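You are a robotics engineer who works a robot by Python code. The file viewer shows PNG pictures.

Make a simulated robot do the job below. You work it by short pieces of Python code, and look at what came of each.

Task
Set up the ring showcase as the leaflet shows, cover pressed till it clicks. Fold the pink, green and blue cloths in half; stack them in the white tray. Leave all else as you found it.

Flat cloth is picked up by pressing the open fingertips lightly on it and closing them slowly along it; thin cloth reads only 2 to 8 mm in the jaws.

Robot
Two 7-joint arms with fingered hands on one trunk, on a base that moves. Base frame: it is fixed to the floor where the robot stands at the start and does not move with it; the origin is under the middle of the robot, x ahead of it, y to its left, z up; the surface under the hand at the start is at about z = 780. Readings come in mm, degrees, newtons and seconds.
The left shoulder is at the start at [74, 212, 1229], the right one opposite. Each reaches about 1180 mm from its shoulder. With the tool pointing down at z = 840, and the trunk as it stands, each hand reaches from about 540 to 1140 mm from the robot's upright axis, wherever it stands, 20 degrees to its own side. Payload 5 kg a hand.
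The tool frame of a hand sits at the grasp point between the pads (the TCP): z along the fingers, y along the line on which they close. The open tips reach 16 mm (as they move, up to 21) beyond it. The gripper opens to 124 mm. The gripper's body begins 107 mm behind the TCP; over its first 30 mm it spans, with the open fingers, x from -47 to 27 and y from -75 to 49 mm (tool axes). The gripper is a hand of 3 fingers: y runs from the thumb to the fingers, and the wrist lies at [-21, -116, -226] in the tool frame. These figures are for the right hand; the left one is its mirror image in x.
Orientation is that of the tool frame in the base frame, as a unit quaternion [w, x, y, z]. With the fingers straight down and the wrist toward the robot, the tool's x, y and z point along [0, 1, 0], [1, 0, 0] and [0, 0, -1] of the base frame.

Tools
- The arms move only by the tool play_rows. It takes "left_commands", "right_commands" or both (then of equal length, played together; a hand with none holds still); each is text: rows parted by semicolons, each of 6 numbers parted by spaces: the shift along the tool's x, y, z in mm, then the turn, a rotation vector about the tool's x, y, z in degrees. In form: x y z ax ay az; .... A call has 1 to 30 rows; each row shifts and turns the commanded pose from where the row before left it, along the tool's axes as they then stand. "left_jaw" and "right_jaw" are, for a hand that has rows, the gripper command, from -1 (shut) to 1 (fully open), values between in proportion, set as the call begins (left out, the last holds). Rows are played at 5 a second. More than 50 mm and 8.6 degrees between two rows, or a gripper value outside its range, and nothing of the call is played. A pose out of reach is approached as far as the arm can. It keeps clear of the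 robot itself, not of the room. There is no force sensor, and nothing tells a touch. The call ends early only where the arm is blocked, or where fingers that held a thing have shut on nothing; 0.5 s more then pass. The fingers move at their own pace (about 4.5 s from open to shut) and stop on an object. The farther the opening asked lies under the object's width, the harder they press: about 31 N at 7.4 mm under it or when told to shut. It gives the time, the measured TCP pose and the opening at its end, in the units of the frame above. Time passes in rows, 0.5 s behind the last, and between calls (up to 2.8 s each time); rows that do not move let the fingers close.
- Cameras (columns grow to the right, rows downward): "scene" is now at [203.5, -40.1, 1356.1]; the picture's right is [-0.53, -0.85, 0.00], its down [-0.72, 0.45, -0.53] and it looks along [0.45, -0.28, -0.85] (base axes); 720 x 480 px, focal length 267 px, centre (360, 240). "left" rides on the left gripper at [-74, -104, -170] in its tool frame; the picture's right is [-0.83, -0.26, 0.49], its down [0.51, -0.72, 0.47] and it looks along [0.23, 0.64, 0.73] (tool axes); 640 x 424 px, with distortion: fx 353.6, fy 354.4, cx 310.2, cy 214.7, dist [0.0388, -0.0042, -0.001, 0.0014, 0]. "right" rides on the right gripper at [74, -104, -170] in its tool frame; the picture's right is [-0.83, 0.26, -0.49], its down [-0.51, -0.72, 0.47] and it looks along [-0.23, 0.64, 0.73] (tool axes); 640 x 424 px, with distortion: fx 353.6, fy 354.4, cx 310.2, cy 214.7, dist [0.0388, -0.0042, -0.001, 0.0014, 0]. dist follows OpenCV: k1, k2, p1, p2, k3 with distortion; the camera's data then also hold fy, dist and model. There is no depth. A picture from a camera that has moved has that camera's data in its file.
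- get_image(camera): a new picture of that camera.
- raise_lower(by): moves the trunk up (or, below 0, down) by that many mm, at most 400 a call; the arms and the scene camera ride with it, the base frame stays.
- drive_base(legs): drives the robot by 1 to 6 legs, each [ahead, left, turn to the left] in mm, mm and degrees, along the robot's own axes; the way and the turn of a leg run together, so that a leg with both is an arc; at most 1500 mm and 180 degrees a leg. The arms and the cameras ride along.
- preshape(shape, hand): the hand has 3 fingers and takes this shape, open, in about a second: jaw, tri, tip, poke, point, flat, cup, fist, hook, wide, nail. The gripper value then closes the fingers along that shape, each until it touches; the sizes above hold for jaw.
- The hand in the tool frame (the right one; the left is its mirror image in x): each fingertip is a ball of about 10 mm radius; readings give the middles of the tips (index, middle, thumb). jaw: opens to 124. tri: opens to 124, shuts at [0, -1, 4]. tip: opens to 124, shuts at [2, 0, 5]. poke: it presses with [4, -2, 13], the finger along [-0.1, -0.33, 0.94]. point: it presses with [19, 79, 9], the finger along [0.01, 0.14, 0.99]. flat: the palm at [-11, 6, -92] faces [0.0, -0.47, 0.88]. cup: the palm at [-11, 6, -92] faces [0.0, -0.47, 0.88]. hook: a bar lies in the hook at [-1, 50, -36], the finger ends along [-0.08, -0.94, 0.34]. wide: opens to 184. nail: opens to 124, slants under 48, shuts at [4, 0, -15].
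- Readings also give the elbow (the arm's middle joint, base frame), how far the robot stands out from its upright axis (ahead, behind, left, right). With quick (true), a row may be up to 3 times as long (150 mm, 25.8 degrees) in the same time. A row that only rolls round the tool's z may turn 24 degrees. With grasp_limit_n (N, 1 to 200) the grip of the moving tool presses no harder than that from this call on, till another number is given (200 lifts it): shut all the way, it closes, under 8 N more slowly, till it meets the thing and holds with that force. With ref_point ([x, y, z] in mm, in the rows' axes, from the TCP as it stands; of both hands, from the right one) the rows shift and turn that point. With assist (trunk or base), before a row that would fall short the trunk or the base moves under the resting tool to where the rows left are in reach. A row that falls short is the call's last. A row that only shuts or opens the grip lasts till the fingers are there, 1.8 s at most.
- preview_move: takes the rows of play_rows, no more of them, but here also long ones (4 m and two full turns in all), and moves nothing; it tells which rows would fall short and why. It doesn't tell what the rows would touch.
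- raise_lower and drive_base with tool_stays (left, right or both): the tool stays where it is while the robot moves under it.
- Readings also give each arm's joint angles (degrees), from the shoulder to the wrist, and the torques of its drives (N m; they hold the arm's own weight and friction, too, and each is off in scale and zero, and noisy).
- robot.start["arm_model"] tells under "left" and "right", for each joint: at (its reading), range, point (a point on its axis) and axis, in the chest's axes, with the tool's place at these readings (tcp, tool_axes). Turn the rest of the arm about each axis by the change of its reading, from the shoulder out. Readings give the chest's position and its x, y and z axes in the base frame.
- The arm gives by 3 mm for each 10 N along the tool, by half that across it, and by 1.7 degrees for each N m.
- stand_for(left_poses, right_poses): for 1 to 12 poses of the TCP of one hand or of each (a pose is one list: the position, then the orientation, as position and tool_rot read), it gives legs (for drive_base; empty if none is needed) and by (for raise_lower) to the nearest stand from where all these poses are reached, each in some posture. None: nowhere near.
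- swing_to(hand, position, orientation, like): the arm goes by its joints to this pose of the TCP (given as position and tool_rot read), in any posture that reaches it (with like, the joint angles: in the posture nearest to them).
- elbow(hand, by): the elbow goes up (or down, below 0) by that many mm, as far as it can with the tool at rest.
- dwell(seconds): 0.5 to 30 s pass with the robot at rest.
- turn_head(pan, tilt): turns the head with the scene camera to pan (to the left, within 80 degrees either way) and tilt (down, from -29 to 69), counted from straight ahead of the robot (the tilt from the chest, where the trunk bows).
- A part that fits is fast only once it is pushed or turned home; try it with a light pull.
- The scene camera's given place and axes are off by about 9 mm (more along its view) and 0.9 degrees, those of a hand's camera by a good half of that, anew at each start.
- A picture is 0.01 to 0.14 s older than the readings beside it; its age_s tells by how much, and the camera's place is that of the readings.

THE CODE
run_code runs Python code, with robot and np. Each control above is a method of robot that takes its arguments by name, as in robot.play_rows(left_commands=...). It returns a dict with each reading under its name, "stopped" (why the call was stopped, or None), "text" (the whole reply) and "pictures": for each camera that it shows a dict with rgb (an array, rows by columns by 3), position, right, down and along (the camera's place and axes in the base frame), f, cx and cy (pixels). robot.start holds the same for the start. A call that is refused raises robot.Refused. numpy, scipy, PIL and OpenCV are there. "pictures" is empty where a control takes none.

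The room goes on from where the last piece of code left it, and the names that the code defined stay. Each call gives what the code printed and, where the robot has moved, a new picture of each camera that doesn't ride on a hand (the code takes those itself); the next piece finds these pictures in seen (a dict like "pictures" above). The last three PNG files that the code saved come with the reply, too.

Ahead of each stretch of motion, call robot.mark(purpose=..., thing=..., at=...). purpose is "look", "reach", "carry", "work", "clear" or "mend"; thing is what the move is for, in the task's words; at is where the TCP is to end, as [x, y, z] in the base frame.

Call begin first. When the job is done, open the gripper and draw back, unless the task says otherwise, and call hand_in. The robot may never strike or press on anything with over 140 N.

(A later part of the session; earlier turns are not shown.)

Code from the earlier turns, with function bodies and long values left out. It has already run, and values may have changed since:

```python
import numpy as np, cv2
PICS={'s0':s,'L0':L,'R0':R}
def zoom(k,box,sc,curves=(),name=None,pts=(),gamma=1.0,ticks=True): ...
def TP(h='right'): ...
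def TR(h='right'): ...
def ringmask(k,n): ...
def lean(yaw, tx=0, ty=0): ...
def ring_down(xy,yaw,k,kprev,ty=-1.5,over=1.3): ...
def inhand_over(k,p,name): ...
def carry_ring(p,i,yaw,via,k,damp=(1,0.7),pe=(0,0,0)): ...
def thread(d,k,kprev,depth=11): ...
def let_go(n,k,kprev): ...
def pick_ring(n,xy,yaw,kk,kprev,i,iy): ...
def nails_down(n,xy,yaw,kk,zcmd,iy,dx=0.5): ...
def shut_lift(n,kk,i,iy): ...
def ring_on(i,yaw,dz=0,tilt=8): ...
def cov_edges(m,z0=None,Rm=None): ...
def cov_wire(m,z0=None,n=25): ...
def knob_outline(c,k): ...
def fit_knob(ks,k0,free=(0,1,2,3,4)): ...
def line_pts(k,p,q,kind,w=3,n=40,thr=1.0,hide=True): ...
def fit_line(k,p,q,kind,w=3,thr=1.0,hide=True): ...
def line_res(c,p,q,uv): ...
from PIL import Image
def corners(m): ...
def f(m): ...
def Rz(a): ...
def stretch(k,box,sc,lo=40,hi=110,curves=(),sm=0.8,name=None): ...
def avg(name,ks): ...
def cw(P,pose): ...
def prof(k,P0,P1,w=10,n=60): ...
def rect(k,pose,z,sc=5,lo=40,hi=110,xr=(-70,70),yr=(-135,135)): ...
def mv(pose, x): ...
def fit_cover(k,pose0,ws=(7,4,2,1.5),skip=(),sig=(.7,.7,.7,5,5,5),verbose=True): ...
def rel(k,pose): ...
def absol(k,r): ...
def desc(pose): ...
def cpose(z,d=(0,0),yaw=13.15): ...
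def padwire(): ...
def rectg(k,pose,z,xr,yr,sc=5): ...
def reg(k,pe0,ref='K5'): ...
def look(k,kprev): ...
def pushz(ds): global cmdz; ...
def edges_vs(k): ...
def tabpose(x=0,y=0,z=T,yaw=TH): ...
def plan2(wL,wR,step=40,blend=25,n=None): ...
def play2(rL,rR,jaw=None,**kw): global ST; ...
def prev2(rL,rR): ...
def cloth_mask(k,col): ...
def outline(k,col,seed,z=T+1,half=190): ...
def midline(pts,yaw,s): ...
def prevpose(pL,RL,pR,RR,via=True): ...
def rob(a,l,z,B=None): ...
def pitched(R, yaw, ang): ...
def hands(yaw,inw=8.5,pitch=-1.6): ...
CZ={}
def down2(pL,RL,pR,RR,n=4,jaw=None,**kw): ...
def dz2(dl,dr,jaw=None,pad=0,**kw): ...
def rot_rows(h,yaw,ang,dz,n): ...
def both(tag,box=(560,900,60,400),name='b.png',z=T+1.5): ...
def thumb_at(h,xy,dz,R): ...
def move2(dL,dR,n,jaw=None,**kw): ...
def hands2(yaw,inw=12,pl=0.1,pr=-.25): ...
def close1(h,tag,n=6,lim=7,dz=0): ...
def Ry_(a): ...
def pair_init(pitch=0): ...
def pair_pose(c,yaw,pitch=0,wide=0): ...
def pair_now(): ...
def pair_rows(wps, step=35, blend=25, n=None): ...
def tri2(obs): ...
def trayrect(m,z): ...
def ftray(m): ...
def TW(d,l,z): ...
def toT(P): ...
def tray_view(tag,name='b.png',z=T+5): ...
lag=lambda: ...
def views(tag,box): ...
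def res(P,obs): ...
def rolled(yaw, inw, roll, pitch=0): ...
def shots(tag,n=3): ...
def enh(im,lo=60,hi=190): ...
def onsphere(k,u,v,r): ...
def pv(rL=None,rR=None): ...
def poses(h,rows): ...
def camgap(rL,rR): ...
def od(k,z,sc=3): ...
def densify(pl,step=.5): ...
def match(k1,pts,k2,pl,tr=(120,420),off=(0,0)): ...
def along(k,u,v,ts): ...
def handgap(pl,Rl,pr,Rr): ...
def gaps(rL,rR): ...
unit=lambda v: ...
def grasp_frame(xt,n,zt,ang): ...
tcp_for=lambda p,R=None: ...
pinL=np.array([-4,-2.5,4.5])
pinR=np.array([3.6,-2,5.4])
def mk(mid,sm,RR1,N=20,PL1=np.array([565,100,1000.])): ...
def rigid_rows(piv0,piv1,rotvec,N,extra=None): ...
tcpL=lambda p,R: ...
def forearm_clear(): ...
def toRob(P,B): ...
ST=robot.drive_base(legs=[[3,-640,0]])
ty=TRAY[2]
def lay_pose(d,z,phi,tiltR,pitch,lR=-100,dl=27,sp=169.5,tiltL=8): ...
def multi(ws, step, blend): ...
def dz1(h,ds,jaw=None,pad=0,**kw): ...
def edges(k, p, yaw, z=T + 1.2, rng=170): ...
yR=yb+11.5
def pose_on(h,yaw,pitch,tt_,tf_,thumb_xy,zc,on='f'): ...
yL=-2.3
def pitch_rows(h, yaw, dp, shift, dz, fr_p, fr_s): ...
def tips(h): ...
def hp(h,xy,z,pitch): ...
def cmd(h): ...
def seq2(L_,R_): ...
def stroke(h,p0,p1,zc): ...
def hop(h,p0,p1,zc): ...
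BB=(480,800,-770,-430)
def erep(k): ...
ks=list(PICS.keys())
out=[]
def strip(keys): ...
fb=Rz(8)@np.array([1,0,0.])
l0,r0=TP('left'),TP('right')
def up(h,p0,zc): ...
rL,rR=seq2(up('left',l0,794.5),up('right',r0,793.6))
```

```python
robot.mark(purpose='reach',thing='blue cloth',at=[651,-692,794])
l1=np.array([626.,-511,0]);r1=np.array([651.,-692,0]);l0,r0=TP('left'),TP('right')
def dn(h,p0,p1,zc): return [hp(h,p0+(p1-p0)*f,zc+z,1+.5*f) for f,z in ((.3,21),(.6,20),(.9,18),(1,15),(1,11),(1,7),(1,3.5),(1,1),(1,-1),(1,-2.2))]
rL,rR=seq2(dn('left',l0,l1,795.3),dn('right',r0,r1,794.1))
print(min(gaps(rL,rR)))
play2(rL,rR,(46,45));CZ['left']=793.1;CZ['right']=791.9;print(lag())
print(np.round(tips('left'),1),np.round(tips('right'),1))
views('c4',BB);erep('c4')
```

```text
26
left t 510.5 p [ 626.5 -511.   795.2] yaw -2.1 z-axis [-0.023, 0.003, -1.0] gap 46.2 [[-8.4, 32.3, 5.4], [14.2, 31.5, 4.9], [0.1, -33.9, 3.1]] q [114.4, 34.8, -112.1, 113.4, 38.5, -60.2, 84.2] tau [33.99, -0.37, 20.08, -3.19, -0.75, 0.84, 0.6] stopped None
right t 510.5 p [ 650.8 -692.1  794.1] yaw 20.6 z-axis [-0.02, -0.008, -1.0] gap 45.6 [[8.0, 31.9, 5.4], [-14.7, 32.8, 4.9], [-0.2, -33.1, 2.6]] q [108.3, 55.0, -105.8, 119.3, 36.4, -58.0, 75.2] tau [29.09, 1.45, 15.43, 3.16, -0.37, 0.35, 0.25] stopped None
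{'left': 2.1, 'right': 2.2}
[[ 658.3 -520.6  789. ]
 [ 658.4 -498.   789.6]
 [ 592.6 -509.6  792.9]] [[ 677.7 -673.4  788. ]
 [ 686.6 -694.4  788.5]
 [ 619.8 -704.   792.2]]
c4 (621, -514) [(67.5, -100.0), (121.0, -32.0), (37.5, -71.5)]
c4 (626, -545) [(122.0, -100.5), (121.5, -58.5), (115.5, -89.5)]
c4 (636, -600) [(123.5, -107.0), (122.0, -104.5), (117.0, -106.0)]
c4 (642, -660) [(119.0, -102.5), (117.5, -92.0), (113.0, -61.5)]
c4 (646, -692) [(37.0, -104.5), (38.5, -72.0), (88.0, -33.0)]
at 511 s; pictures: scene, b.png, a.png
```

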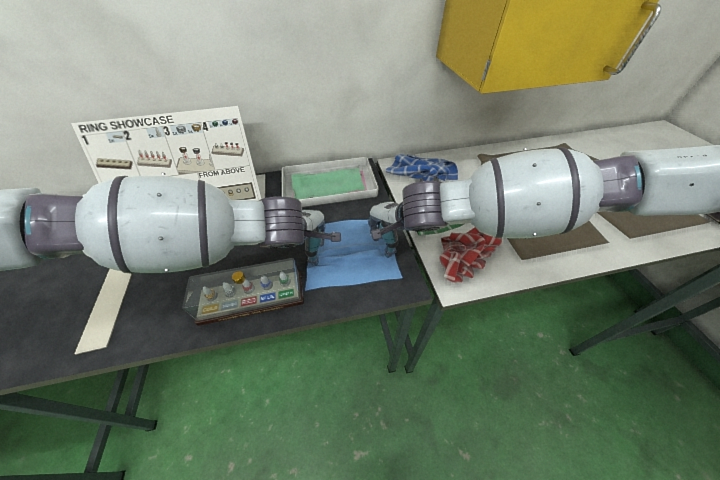

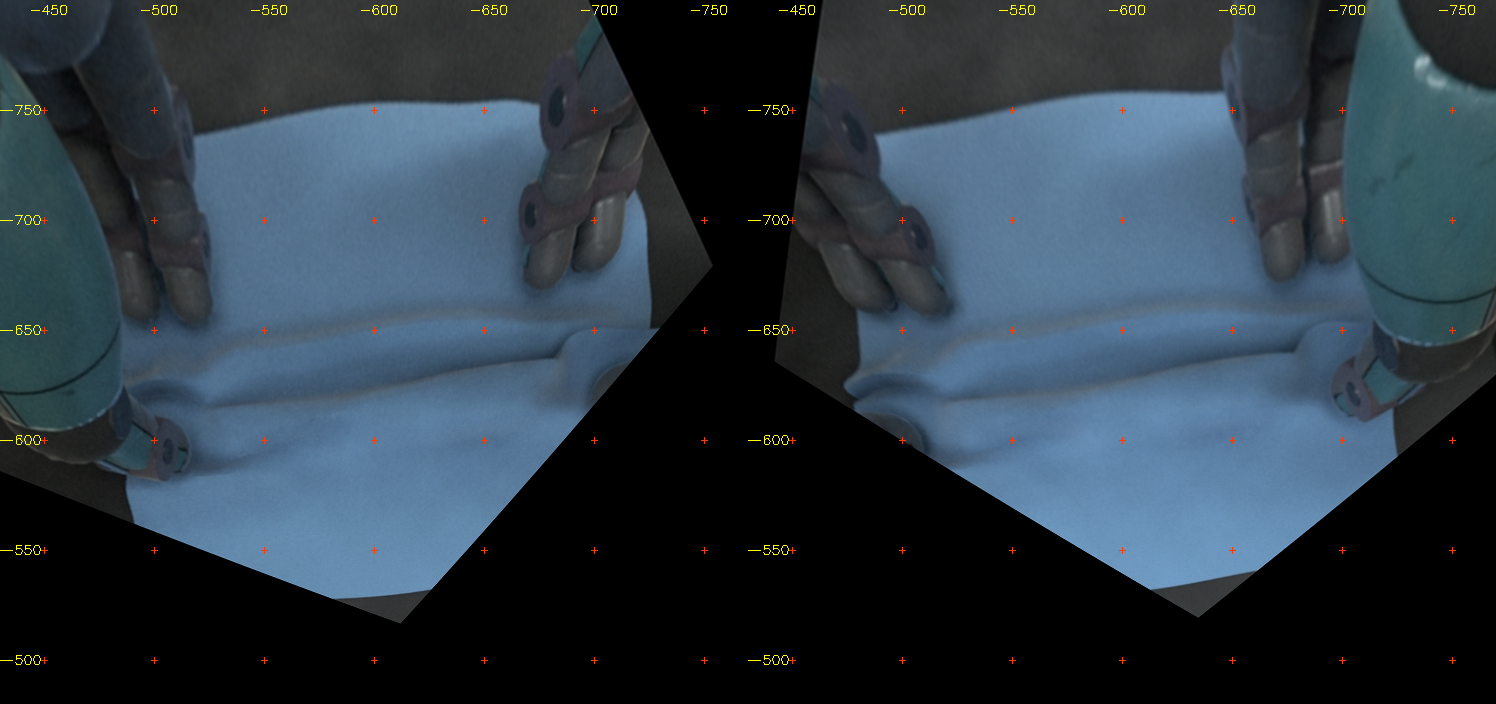

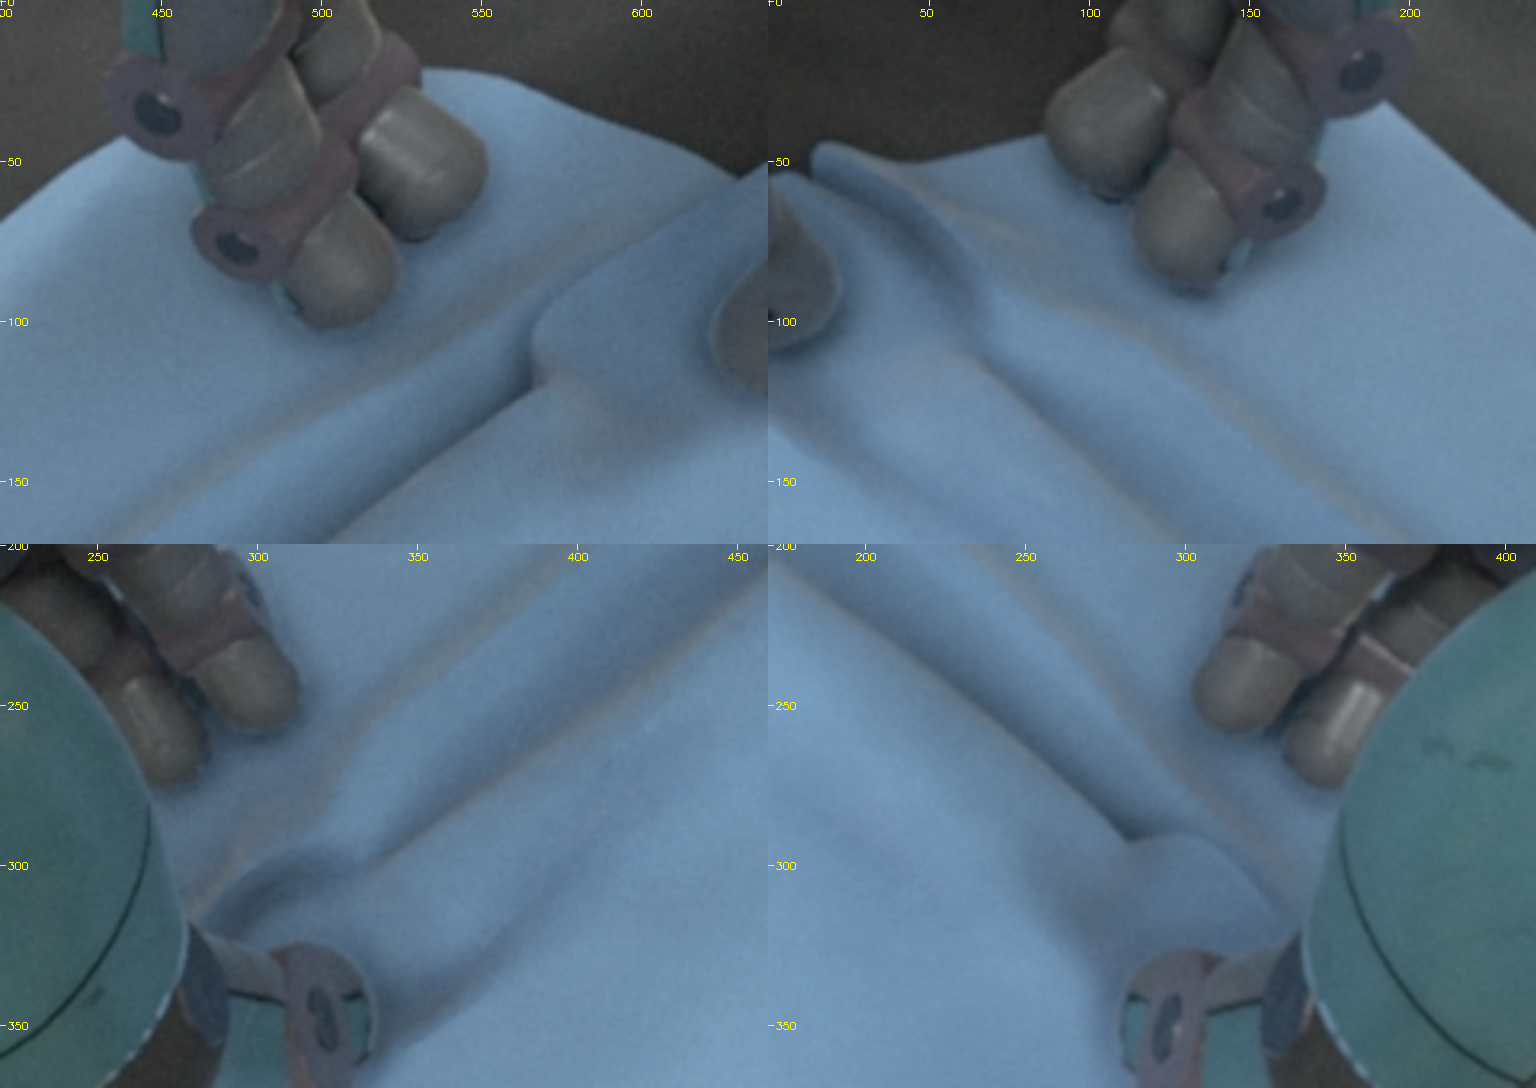

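```python
robot.mark(purpose='work',thing='blue cloth',at=[645,-694,793])
fp=np.linspace(1/6,1,6);fs=[.2,.4,.6,.8,.95,1]
rL=pitch_rows('left',yL,0.3,-9.5,-0.3,fp,fs);rR=pitch_rows('right',yR,0.3,-9.5,-0.3,fp,fs)
play2(rL,rR,(29,29),grasp_limit_n=7);CZ['left']-=0.3;CZ['right']-=0.3;print(lag())
print(np.round(tips('left'),1),np.round(tips('right'),1))
views('c5',BB);erep('c5')
```

```text
left t 512.2 p [ 616.1 -510.4  794.9] yaw -2.1 z-axis [-0.027, 0.002, -1.0] gap 28.3 [[-8.0, 22.6, 4.7], [15.3, 25.0, 4.9], [-1.0, -24.7, 3.7]] q [114.9, 35.3, -112.8, 114.8, 38.3, -60.6, 85.2] tau [32.61, -0.87, 18.67, -3.15, -0.54, 0.42, 0.56] stopped None
right t 512.2 p [ 643.  -694.6  793.7] yaw 20.6 z-axis [-0.022, -0.004, -1.0] gap 27.7 [[9.3, 22.7, 4.7], [-15.0, 21.8, 4.1], [0.1, -18.2, 2.4]] q [107.9, 55.7, -105.7, 120.5, 35.7, -58.3, 75.7] tau [29.17, 3.03, 14.37, 3.35, -0.15, -0.3, 0.0] stopped None
{'left': 2.1, 'right': 2.1}
[[ 638.3 -519.2  789.6]
 [ 641.5 -496.   789.3]
 [ 591.3 -510.5  791.9]] [[ 660.9 -677.9  788.5]
 [ 668.6 -701.   789.1]
 [ 625.9 -700.9  791.7]]
c5 (621, -514) [(52.5, -102.5), (104.0, -39.0), (17.5, -83.0)]
c5 (626, -545) [(105.5, -101.5), (104.5, -65.0), (99.0, -100.5)]
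c5 (636, -600) [(107.5, -106.0), (106.0, -103.0), (100.5, -105.5)]
c5 (642, -660) [(106.0, -99.0), (105.5, -96.0), (100.0, -70.0)]
c5 (646, -692) [(17.5, -99.0), (17.5, -81.0), (95.5, -41.0)]
at 512 s; pictures: scene, b.png, a.png
```

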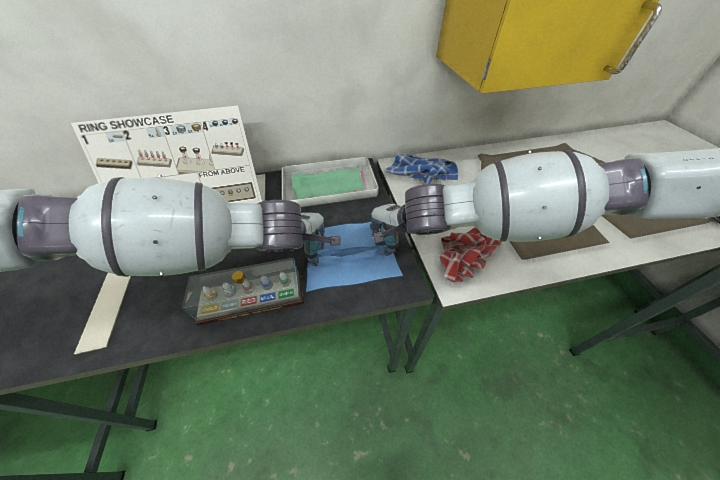

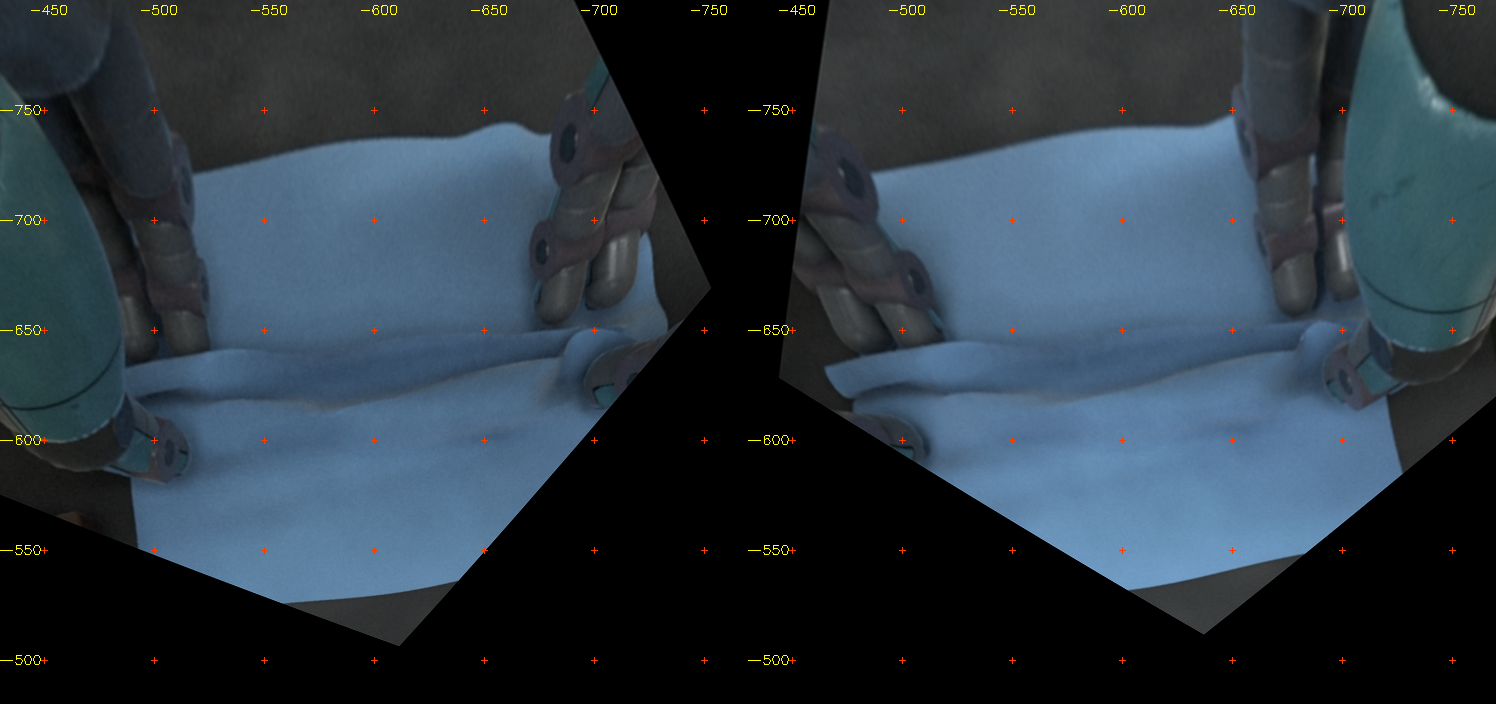

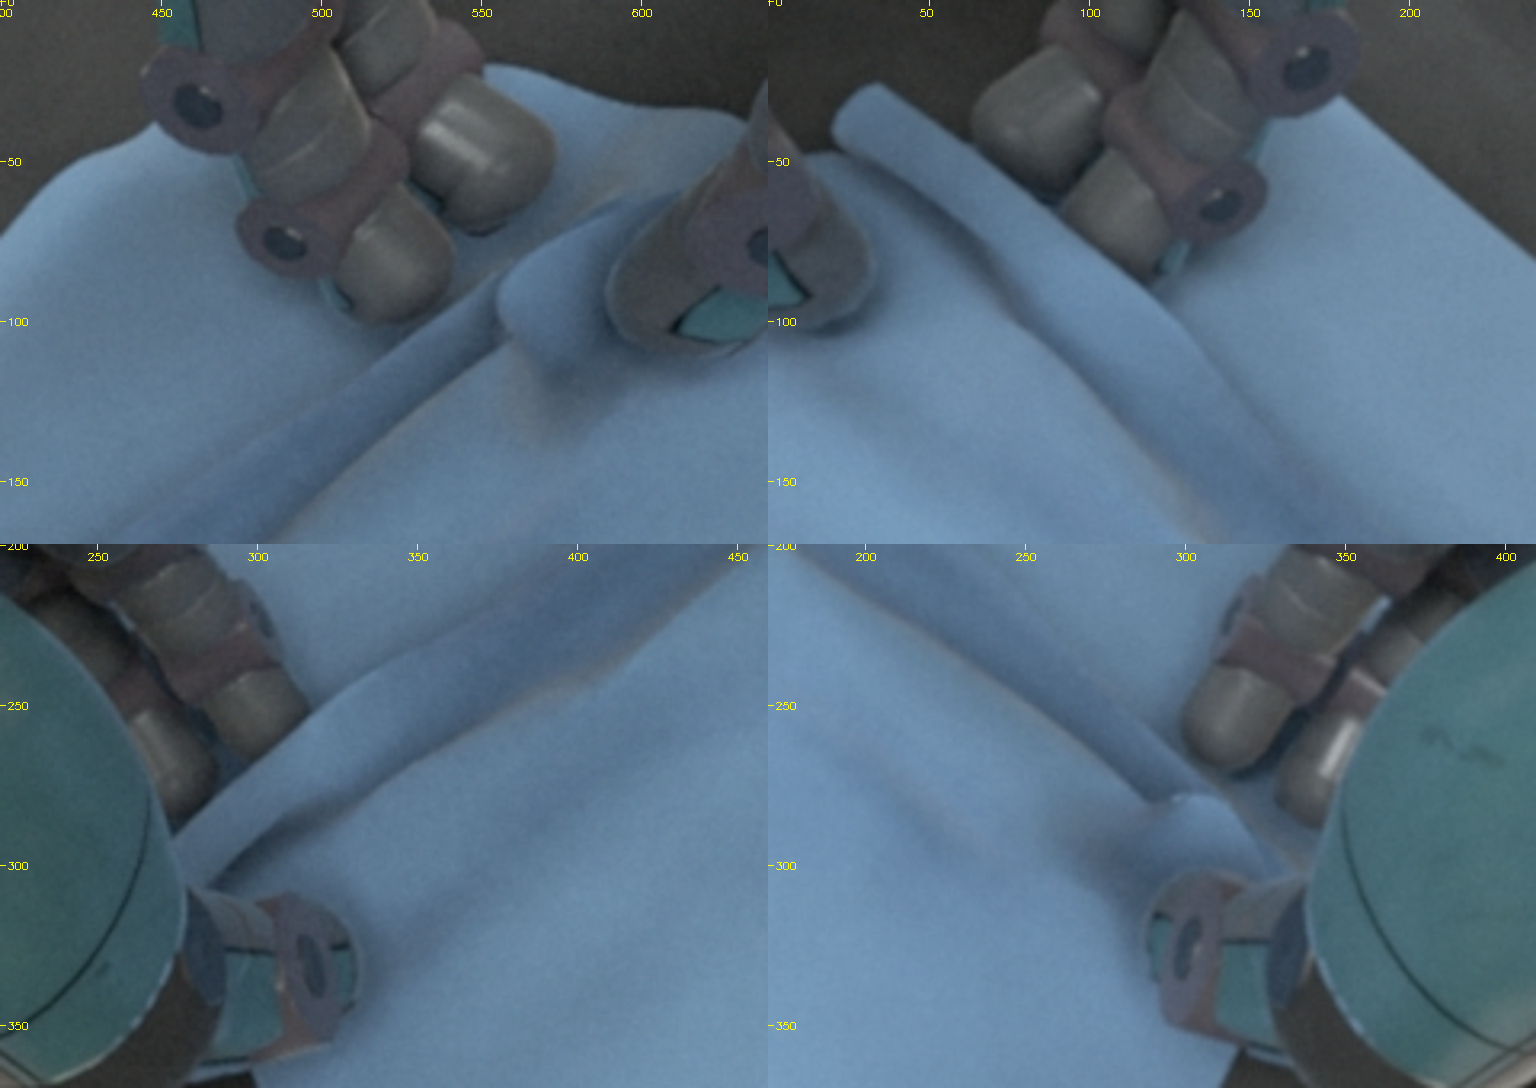

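```python
fp=[.5,.9,1,1,1,1,1,1];fs=[.2,.4,.6,.8,.95,1,1,1]
rL=pitch_rows('left',yL,-1.5,9,-0.6,fp,fs);rR=pitch_rows('right',yR,-1.0,1,-0.4,fp,fs)
play2(rL,rR,0,grasp_limit_n=7);CZ['left']-=0.6;CZ['right']-=0.4;print(lag())
print(np.round(tips('left'),1),np.round(tips('right'),1))
views('c6',BB);erep('c6')
```

```text
left t 514.3 p [ 626.5 -511.7  795.3] yaw -2.3 z-axis [-0.006, 0.0, -1.0] gap 0.0 [[-8.7, 11.6, 3.7], [15.8, 5.7, 5.2], [-1.4, -7.1, 5.0]] q [114.5, 35.0, -112.3, 113.9, 37.2, -60.1, 85.1] tau [32.23, 0.71, 16.8, -3.64, -0.14, -0.33, 0.27] stopped None
right t 514.3 p [ 643.4 -694.3  793.3] yaw 20.5 z-axis [-0.012, 0.004, -1.0] gap 13.4 [[8.3, 14.3, 4.5], [-14.4, 14.2, 3.9], [1.6, -10.3, 1.1]] q [107.6, 55.9, -105.5, 120.7, 34.8, -58.1, 76.3] tau [28.7, 2.82, 13.81, 3.25, -0.16, -0.31, 0.08] stopped None
{'left': 3.1, 'right': 2.1}
[[ 637.7 -520.9  791.5]
 [ 632.8 -496.1  790.1]
 [ 619.3 -512.8  790.3]] [[ 653.8 -681.5  788.7]
 [ 661.7 -702.8  789.1]
 [ 633.2 -696.4  792.3]]
c6 (621, -514) [(62.0, -89.0), (99.5, -38.0), (20.0, -71.0)]
c6 (626, -545) [(100.0, -90.0), (99.0, -64.5), (94.0, -88.5)]
c6 (636, -600) [(101.0, -99.0), (99.5, -96.0), (95.0, -98.0)]
c6 (642, -660) [(98.0, -96.0), (99.0, -93.0), (93.0, -62.5)]
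c6 (646, -692) [(109.5, -99.0), (14.0, -80.0), (89.0, -34.0)]
at 514 s; pictures: scene, b.png, a.png
```

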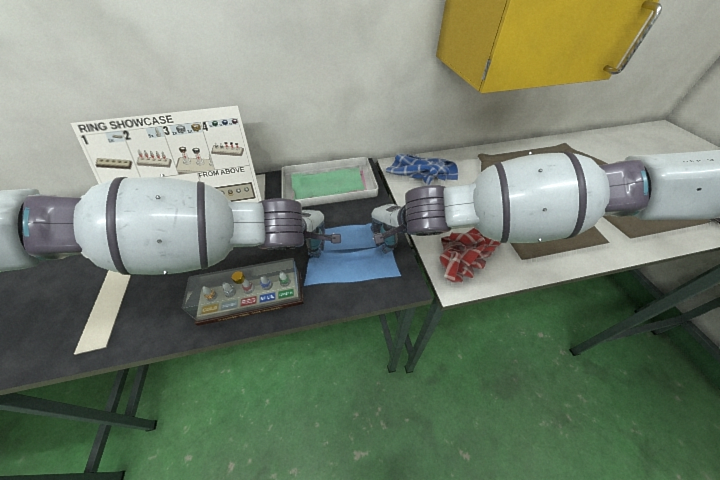

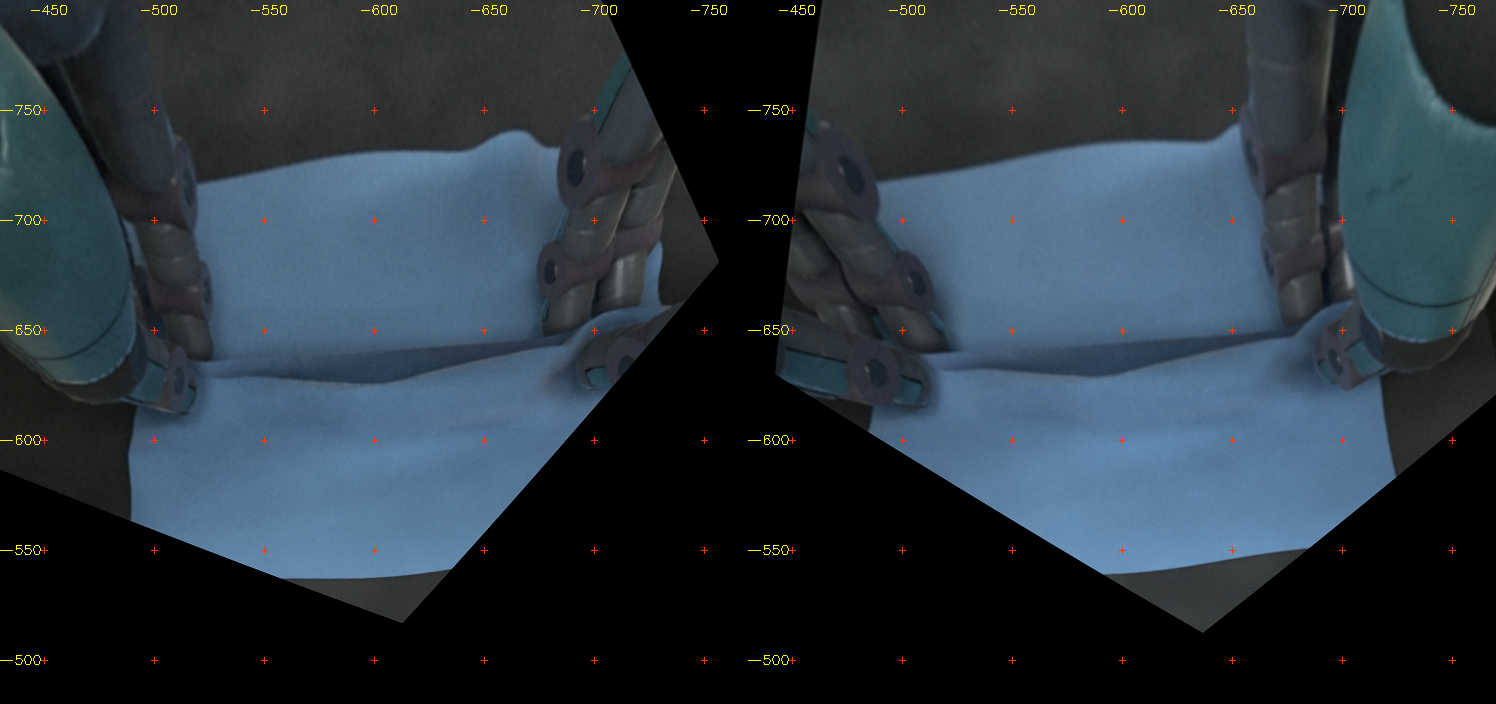

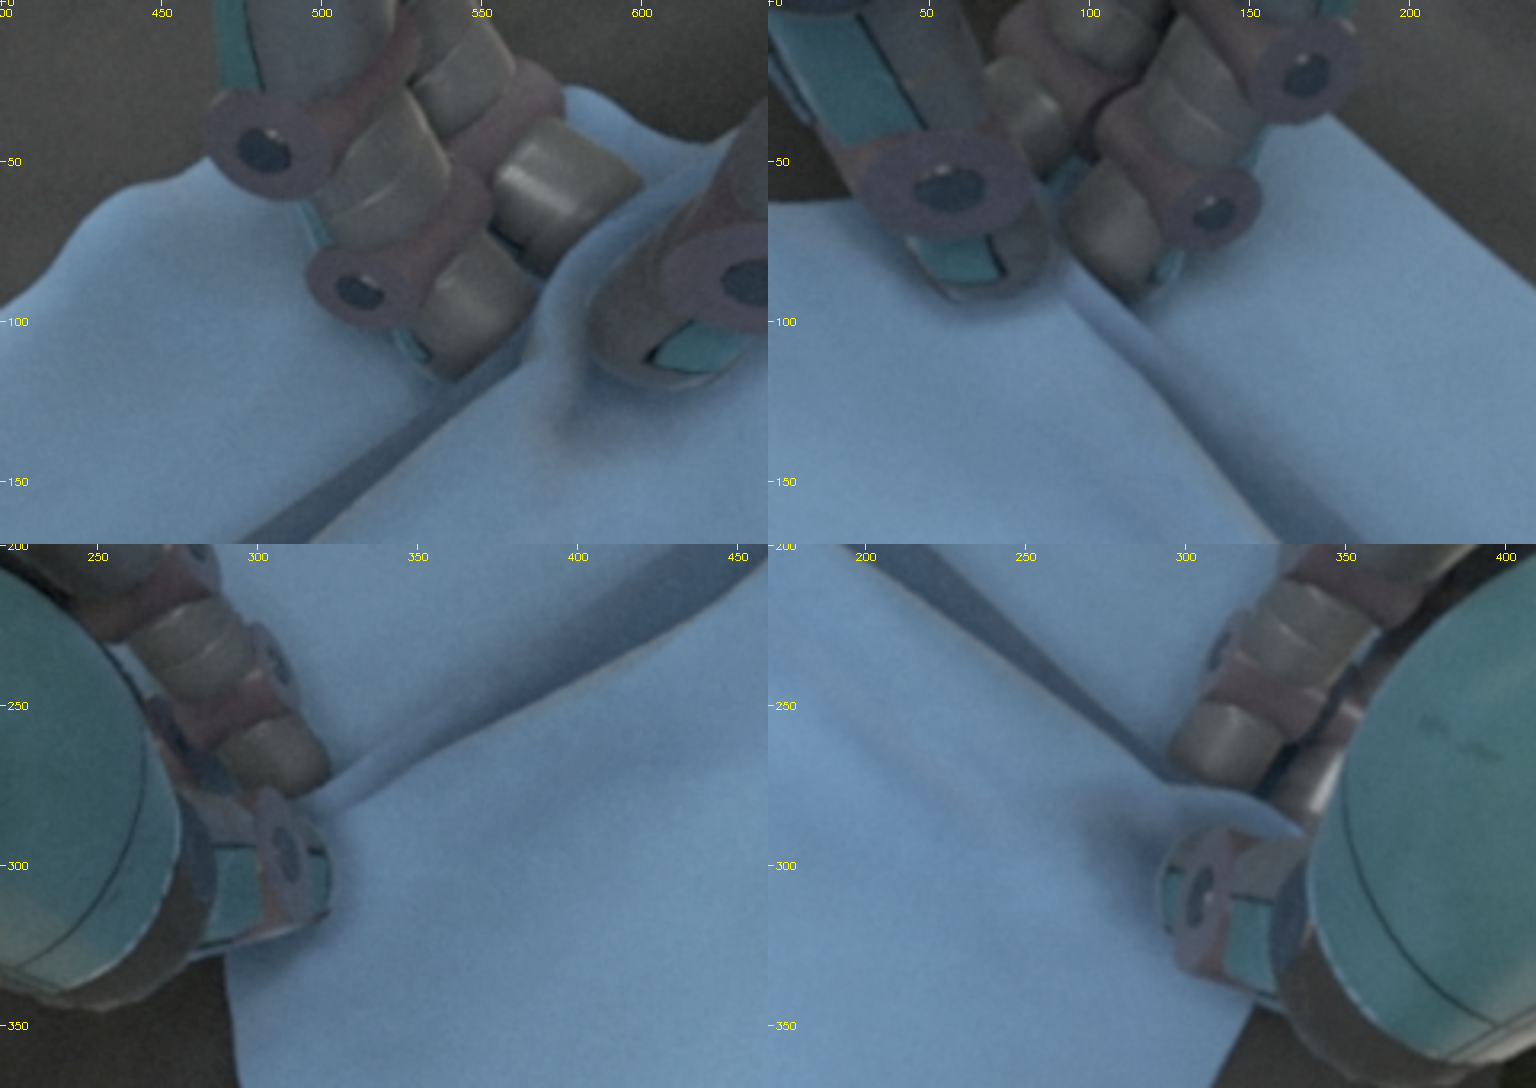

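```python
dz2([0,0,0.5,0.5,1],[0,0,0.3,0.3,0.5],0,grasp_limit_n=200)
print(ST['left_fingertips'],ST['right_fingertips'])
robot.mark(purpose='carry',thing='blue cloth',at=[643,-694,820])
dz2([2,3,4,5,5,4],[3,3.5,4.5,5,5,4],0)
print(ST['left_fingertips'],ST['right_fingertips'])
views('c7',BB);erep('c7')
```

```text
left t 515.8 p [ 625.5 -511.7  795.3] yaw -2.1 z-axis [-0.011, 0.0, -1.0] gap 0.0 [[-8.0, 11.5, 3.8], [17.3, 1.8, 4.5], [-1.4, -7.1, 5.0]] q [114.5, 35.0, -112.3, 114.0, 37.4, -60.2, 85.1] tau [35.39, -0.13, 19.19, -3.43, -0.91, -0.06, 0.47] stopped None
right t 515.8 p [ 642.3 -694.   793.9] yaw 20.6 z-axis [-0.016, 0.001, -1.0] gap 5.0 [[3.8, 12.3, 3.8], [-14.3, 10.0, 3.5], [-1.2, -7.7, 0.6]] q [107.7, 55.8, -105.5, 120.8, 35.1, -58.2, 76.1] tau [31.73, 3.53, 17.37, 2.28, -1.11, -0.5, 0.04] stopped None
lag {'left': np.float64(1.1), 'right': np.float64(1.6)}
[[-8.0, 11.5, 3.8], [17.3, 1.8, 4.5], [-1.4, -7.1, 5.0]] [[3.8, 12.3, 3.8], [-14.3, 10.0, 3.5], [-1.2, -7.7, 0.6]]
left t 517.5 p [ 625.5 -511.7  818.1] yaw -2.1 z-axis [-0.01, 0.002, -1.0] gap 0.0 [[-8.0, 11.5, 3.8], [17.3, 1.8, 4.5], [-1.4, -7.1, 5.0]] q [116.3, 35.4, -111.8, 115.1, 39.5, -61.0, 84.4] tau [35.44, -0.46, 21.82, -3.21, -0.84, 0.33, 0.36] stopped None
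right t 517.5 p [ 642.1 -695.   817.4] yaw 20.6 z-axis [-0.017, -0.0, -1.0] gap 4.8 [[3.8, 11.8, 3.3], [-15.5, 9.7, 3.8], [-1.2, -7.7, 0.6]] q [109.9, 56.5, -105.3, 122.1, 37.6, -59.3, 75.1] tau [31.69, 2.29, 18.61, 2.07, -1.15, -0.32, 0.1] stopped None
lag {'left': np.float64(0.9), 'right': np.float64(0.1)}
[[-8.0, 11.5, 3.8], [17.3, 1.8, 4.5], [-1.4, -7.1, 5.0]] [[3.8, 11.8, 3.3], [-15.5, 9.7, 3.8], [-1.2, -7.7, 0.6]]
c7 (621, -514) [(86.5, -81.0), (88.5, -44.0), (18.5, -71.5)]
c7 (626, -545) [(80.5, -84.0), (89.5, -70.0), (84.5, -83.0)]
c7 (636, -600) [(91.5, -93.0), (91.5, -91.0), (87.0, -93.0)]
c7 (642, -660) [(87.5, -91.0), (87.5, -88.0), (83.0, -66.5)]
c7 (646, -692) [(25.5, -91.5), (5.5, -81.0), (78.0, -38.5)]
at 518 s; pictures: scene, b.png, a.png
```

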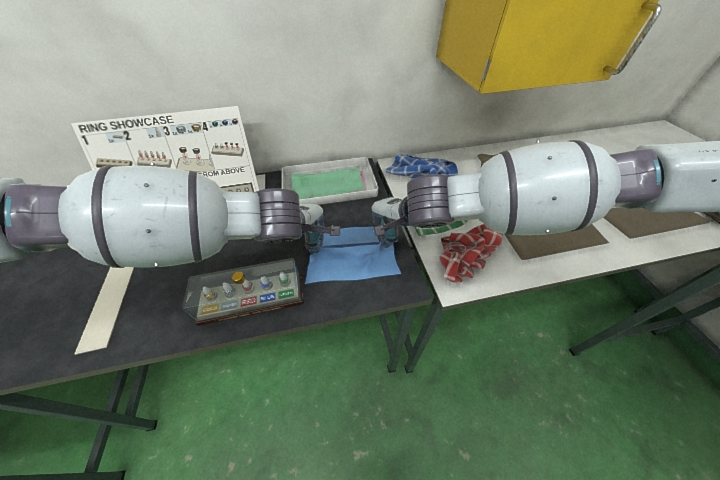

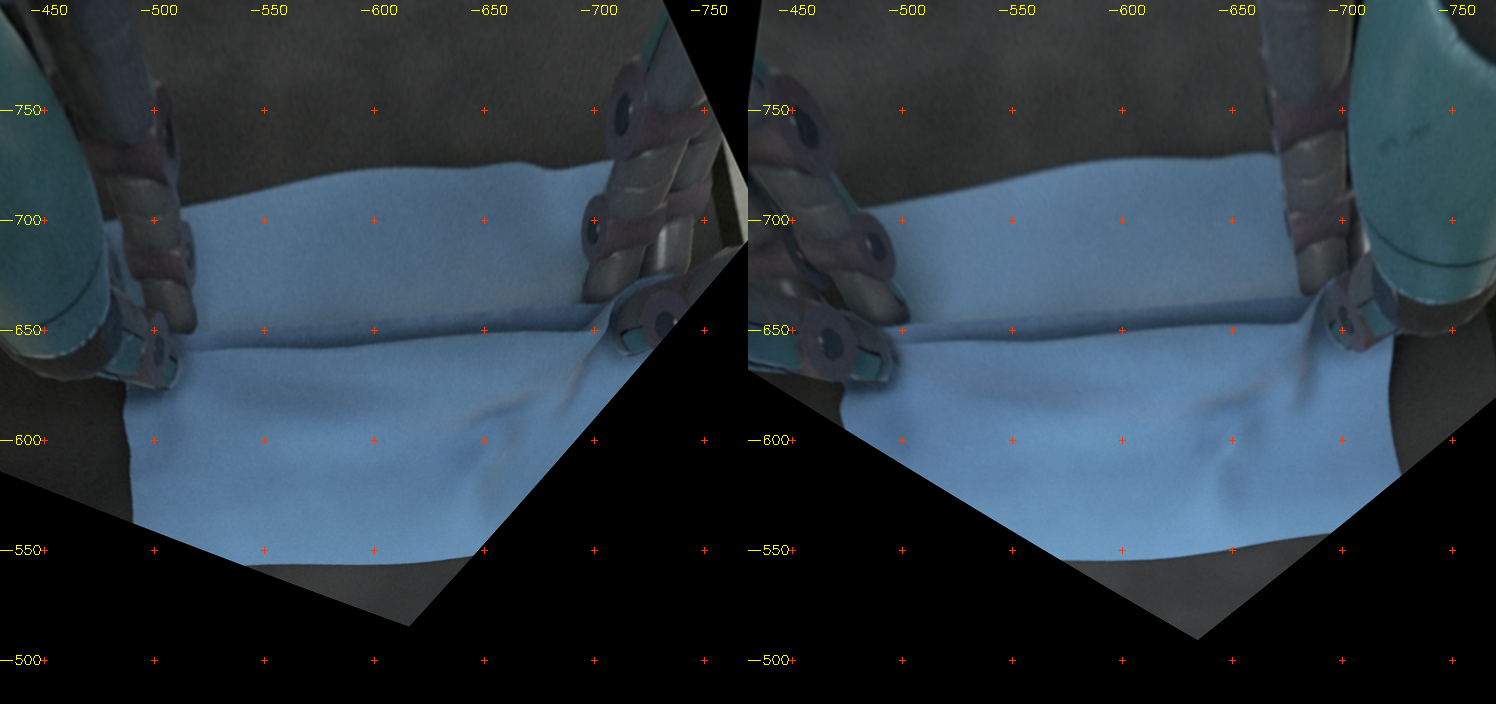

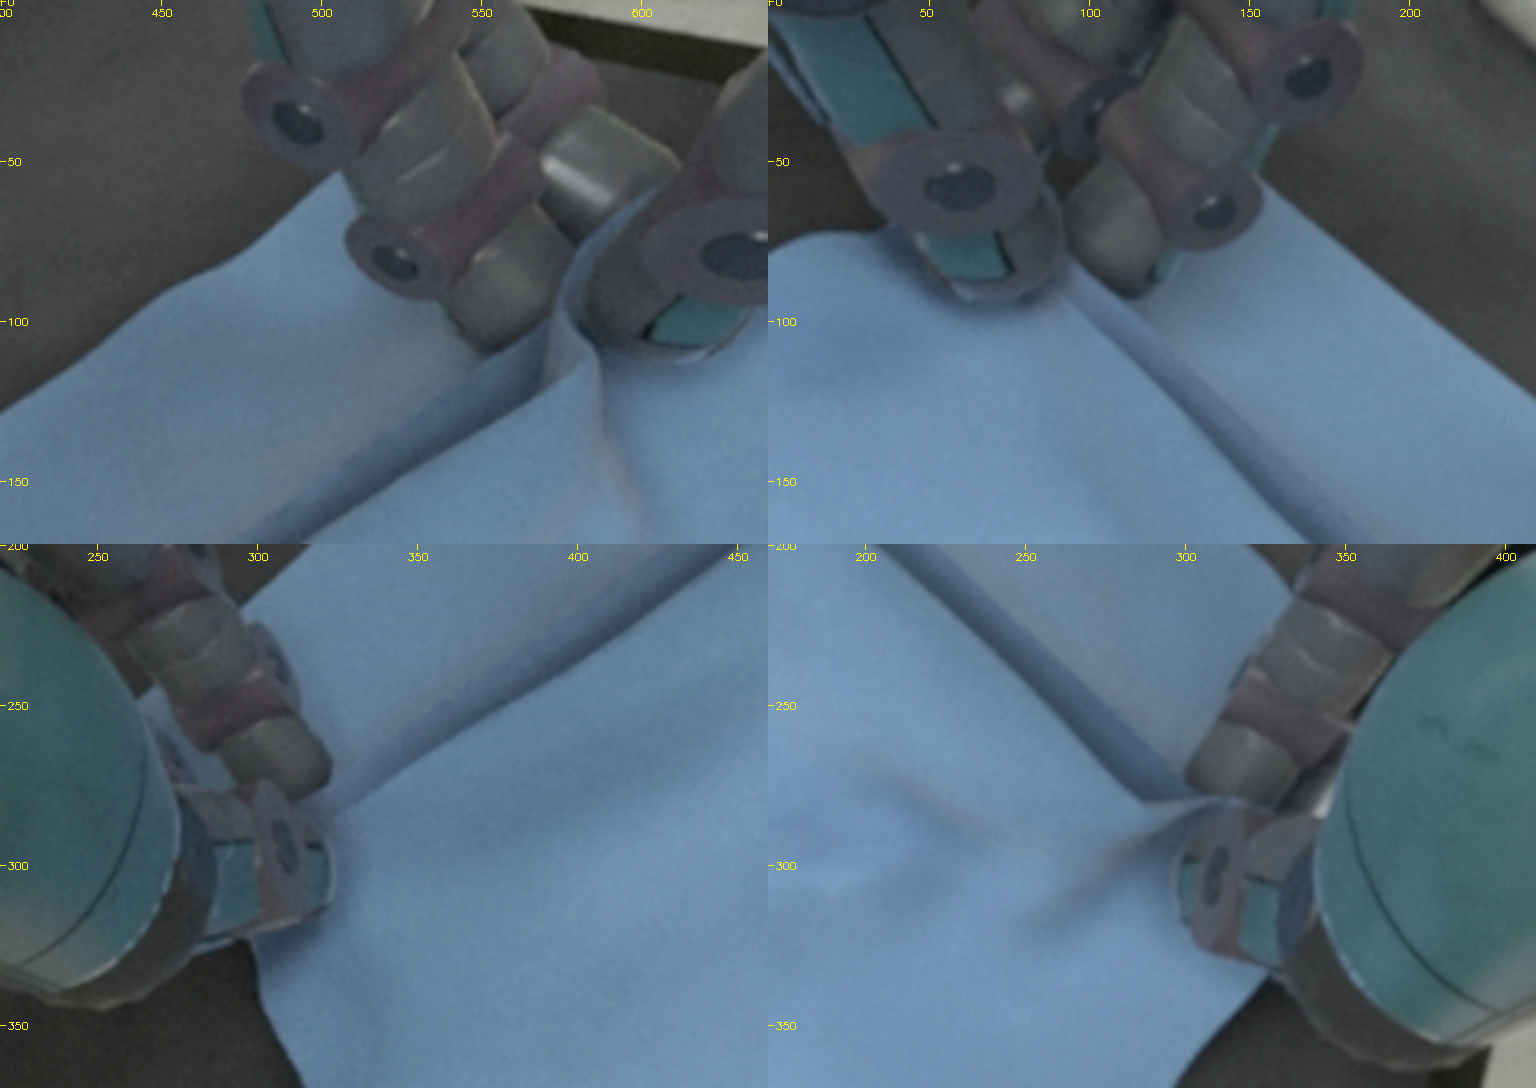

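```python
robot.mark(purpose='carry',thing='blue cloth',at=[660,-691,922])
fT=Rz(ty)@np.array([1,0,0.])
pL,RL_=TP('left'),TR('left');pR,RR_=TP('right'),TR('right')
ws=[((pL+[0,0,70]+fT*3,RL_),(pR+[0,0,70]+fT*3,RR_)),((pL+[0,-0.5,104]+fT*18,RL_),(pR+[0,0.5,104]+fT*18,RR_))]
rL,rR=multi(ws,16,25);print(len(rL),pv(rL,rR)[0])
play2(rL,rR,0)
shots('c8',2)
Image.fromarray(np.hstack([PICS['Lc8']['rgb'],PICS['Rc8']['rgb']]).astype(np.uint8)).save('a.png')
Image.fromarray(zoom('Sc8',(270,170,440,300),7)).save('b.png')
print(np.round(toT(TP('left')),1),np.round(toT(TP('right')),1),pinL,pinR)
```

```text
9 every row is in reach
left t 519.7 p [ 643.3 -508.5  921.8] yaw -2.1 z-axis [-0.01, 0.002, -1.0] gap 0.0 [[-8.0, 11.5, 3.8], [17.3, 1.8, 4.5], [-1.4, -7.1, 5.0]] q [125.1, 36.5, -108.1, 116.5, 51.7, -63.3, 78.6] tau [36.06, -2.06, 22.81, -5.97, -1.14, 0.68, 0.65] stopped None
right t 519.7 p [ 659.9 -691.2  921.5] yaw 20.5 z-axis [-0.018, -0.002, -1.0] gap 4.8 [[3.8, 11.8, 3.3], [-15.5, 9.7, 3.8], [-1.2, -7.7, 0.6]] q [118.8, 57.6, -101.2, 123.6, 50.7, -64.0, 68.6] tau [32.9, -0.38, 20.29, 1.08, -1.19, 0.42, 0.21] stopped None
[-185.6   63.2  921.8] [-201.7 -119.5  921.5] [-4.  -2.5  4.5] [ 3.6 -2.   5.4]
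at 520 s; pictures: scene, a.png, b.png
```

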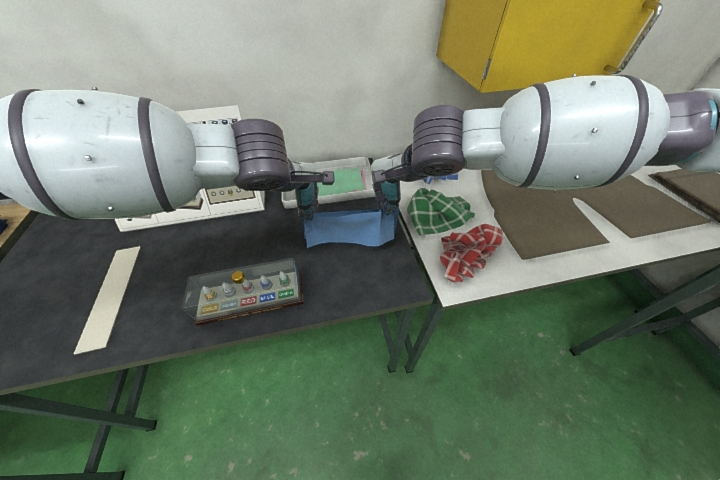

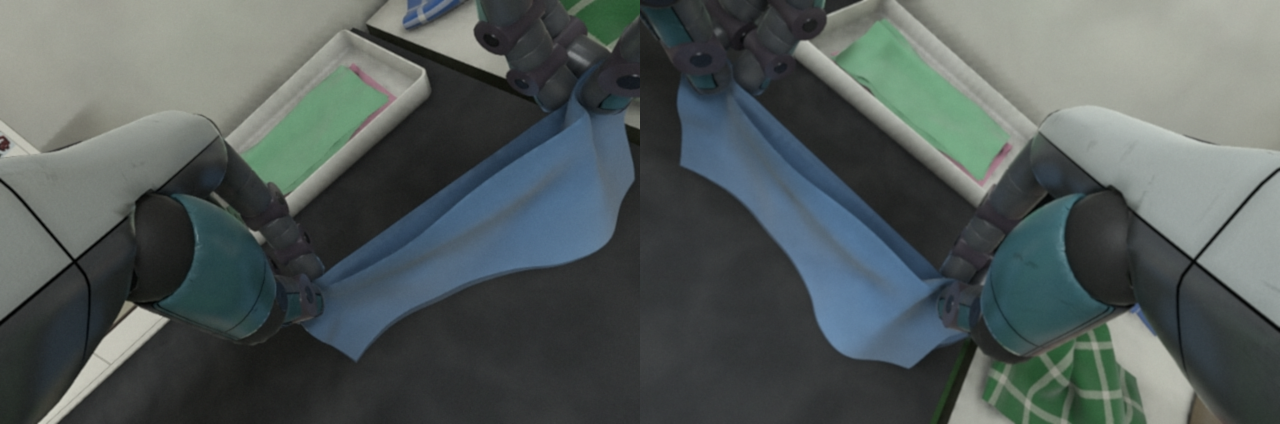

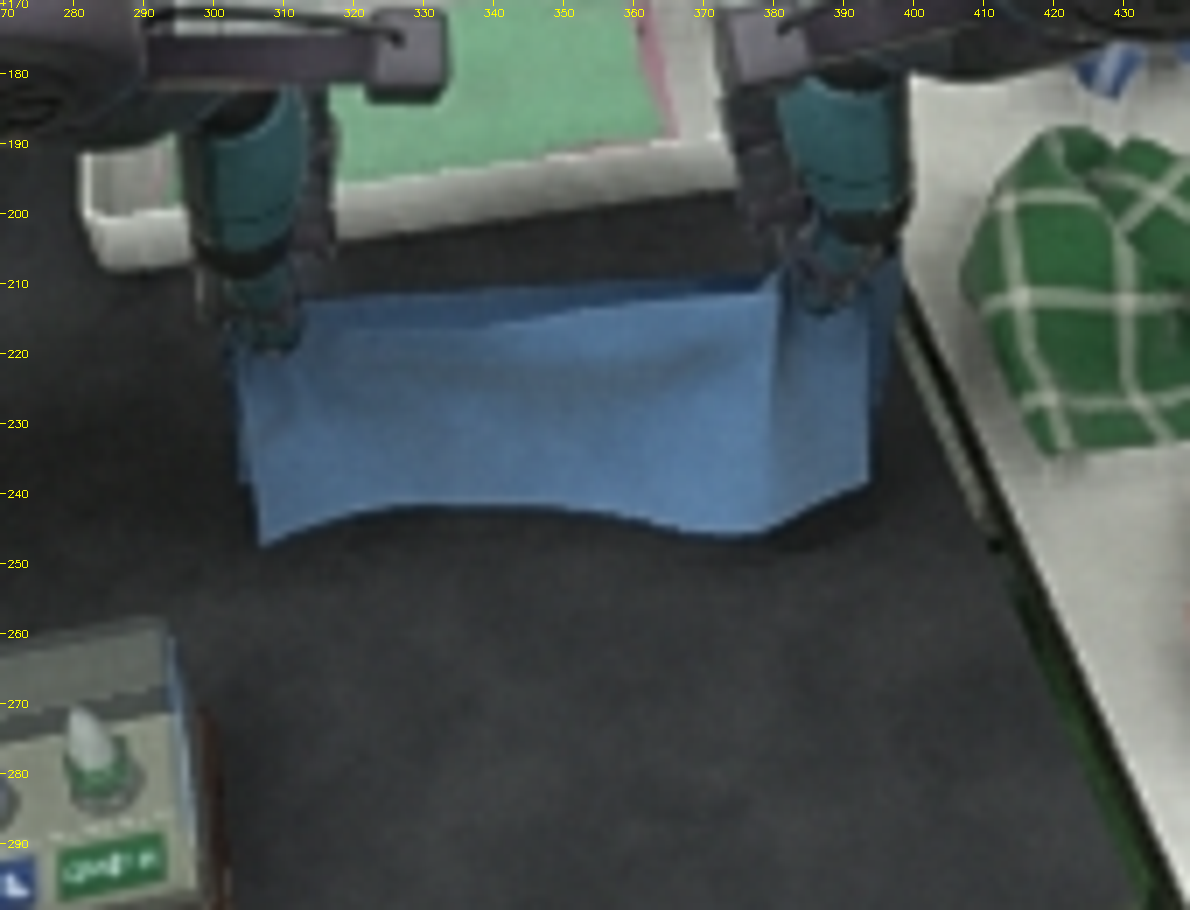

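```python
Image.fromarray(np.hstack([zoom('Lc8',(280,220,480,380),4,gamma=.7),zoom('Rc8',(20,50,220,210),4,gamma=.7)])).save('a.png')
Image.fromarray(np.hstack([zoom('Lc8',(480,60,640,280),4.2,gamma=.7),zoom('Rc8',(170,200,370,420),4.2,gamma=.7)])).save('b.png')
```

```text
at 520 s; pictures: a.png, b.png
```

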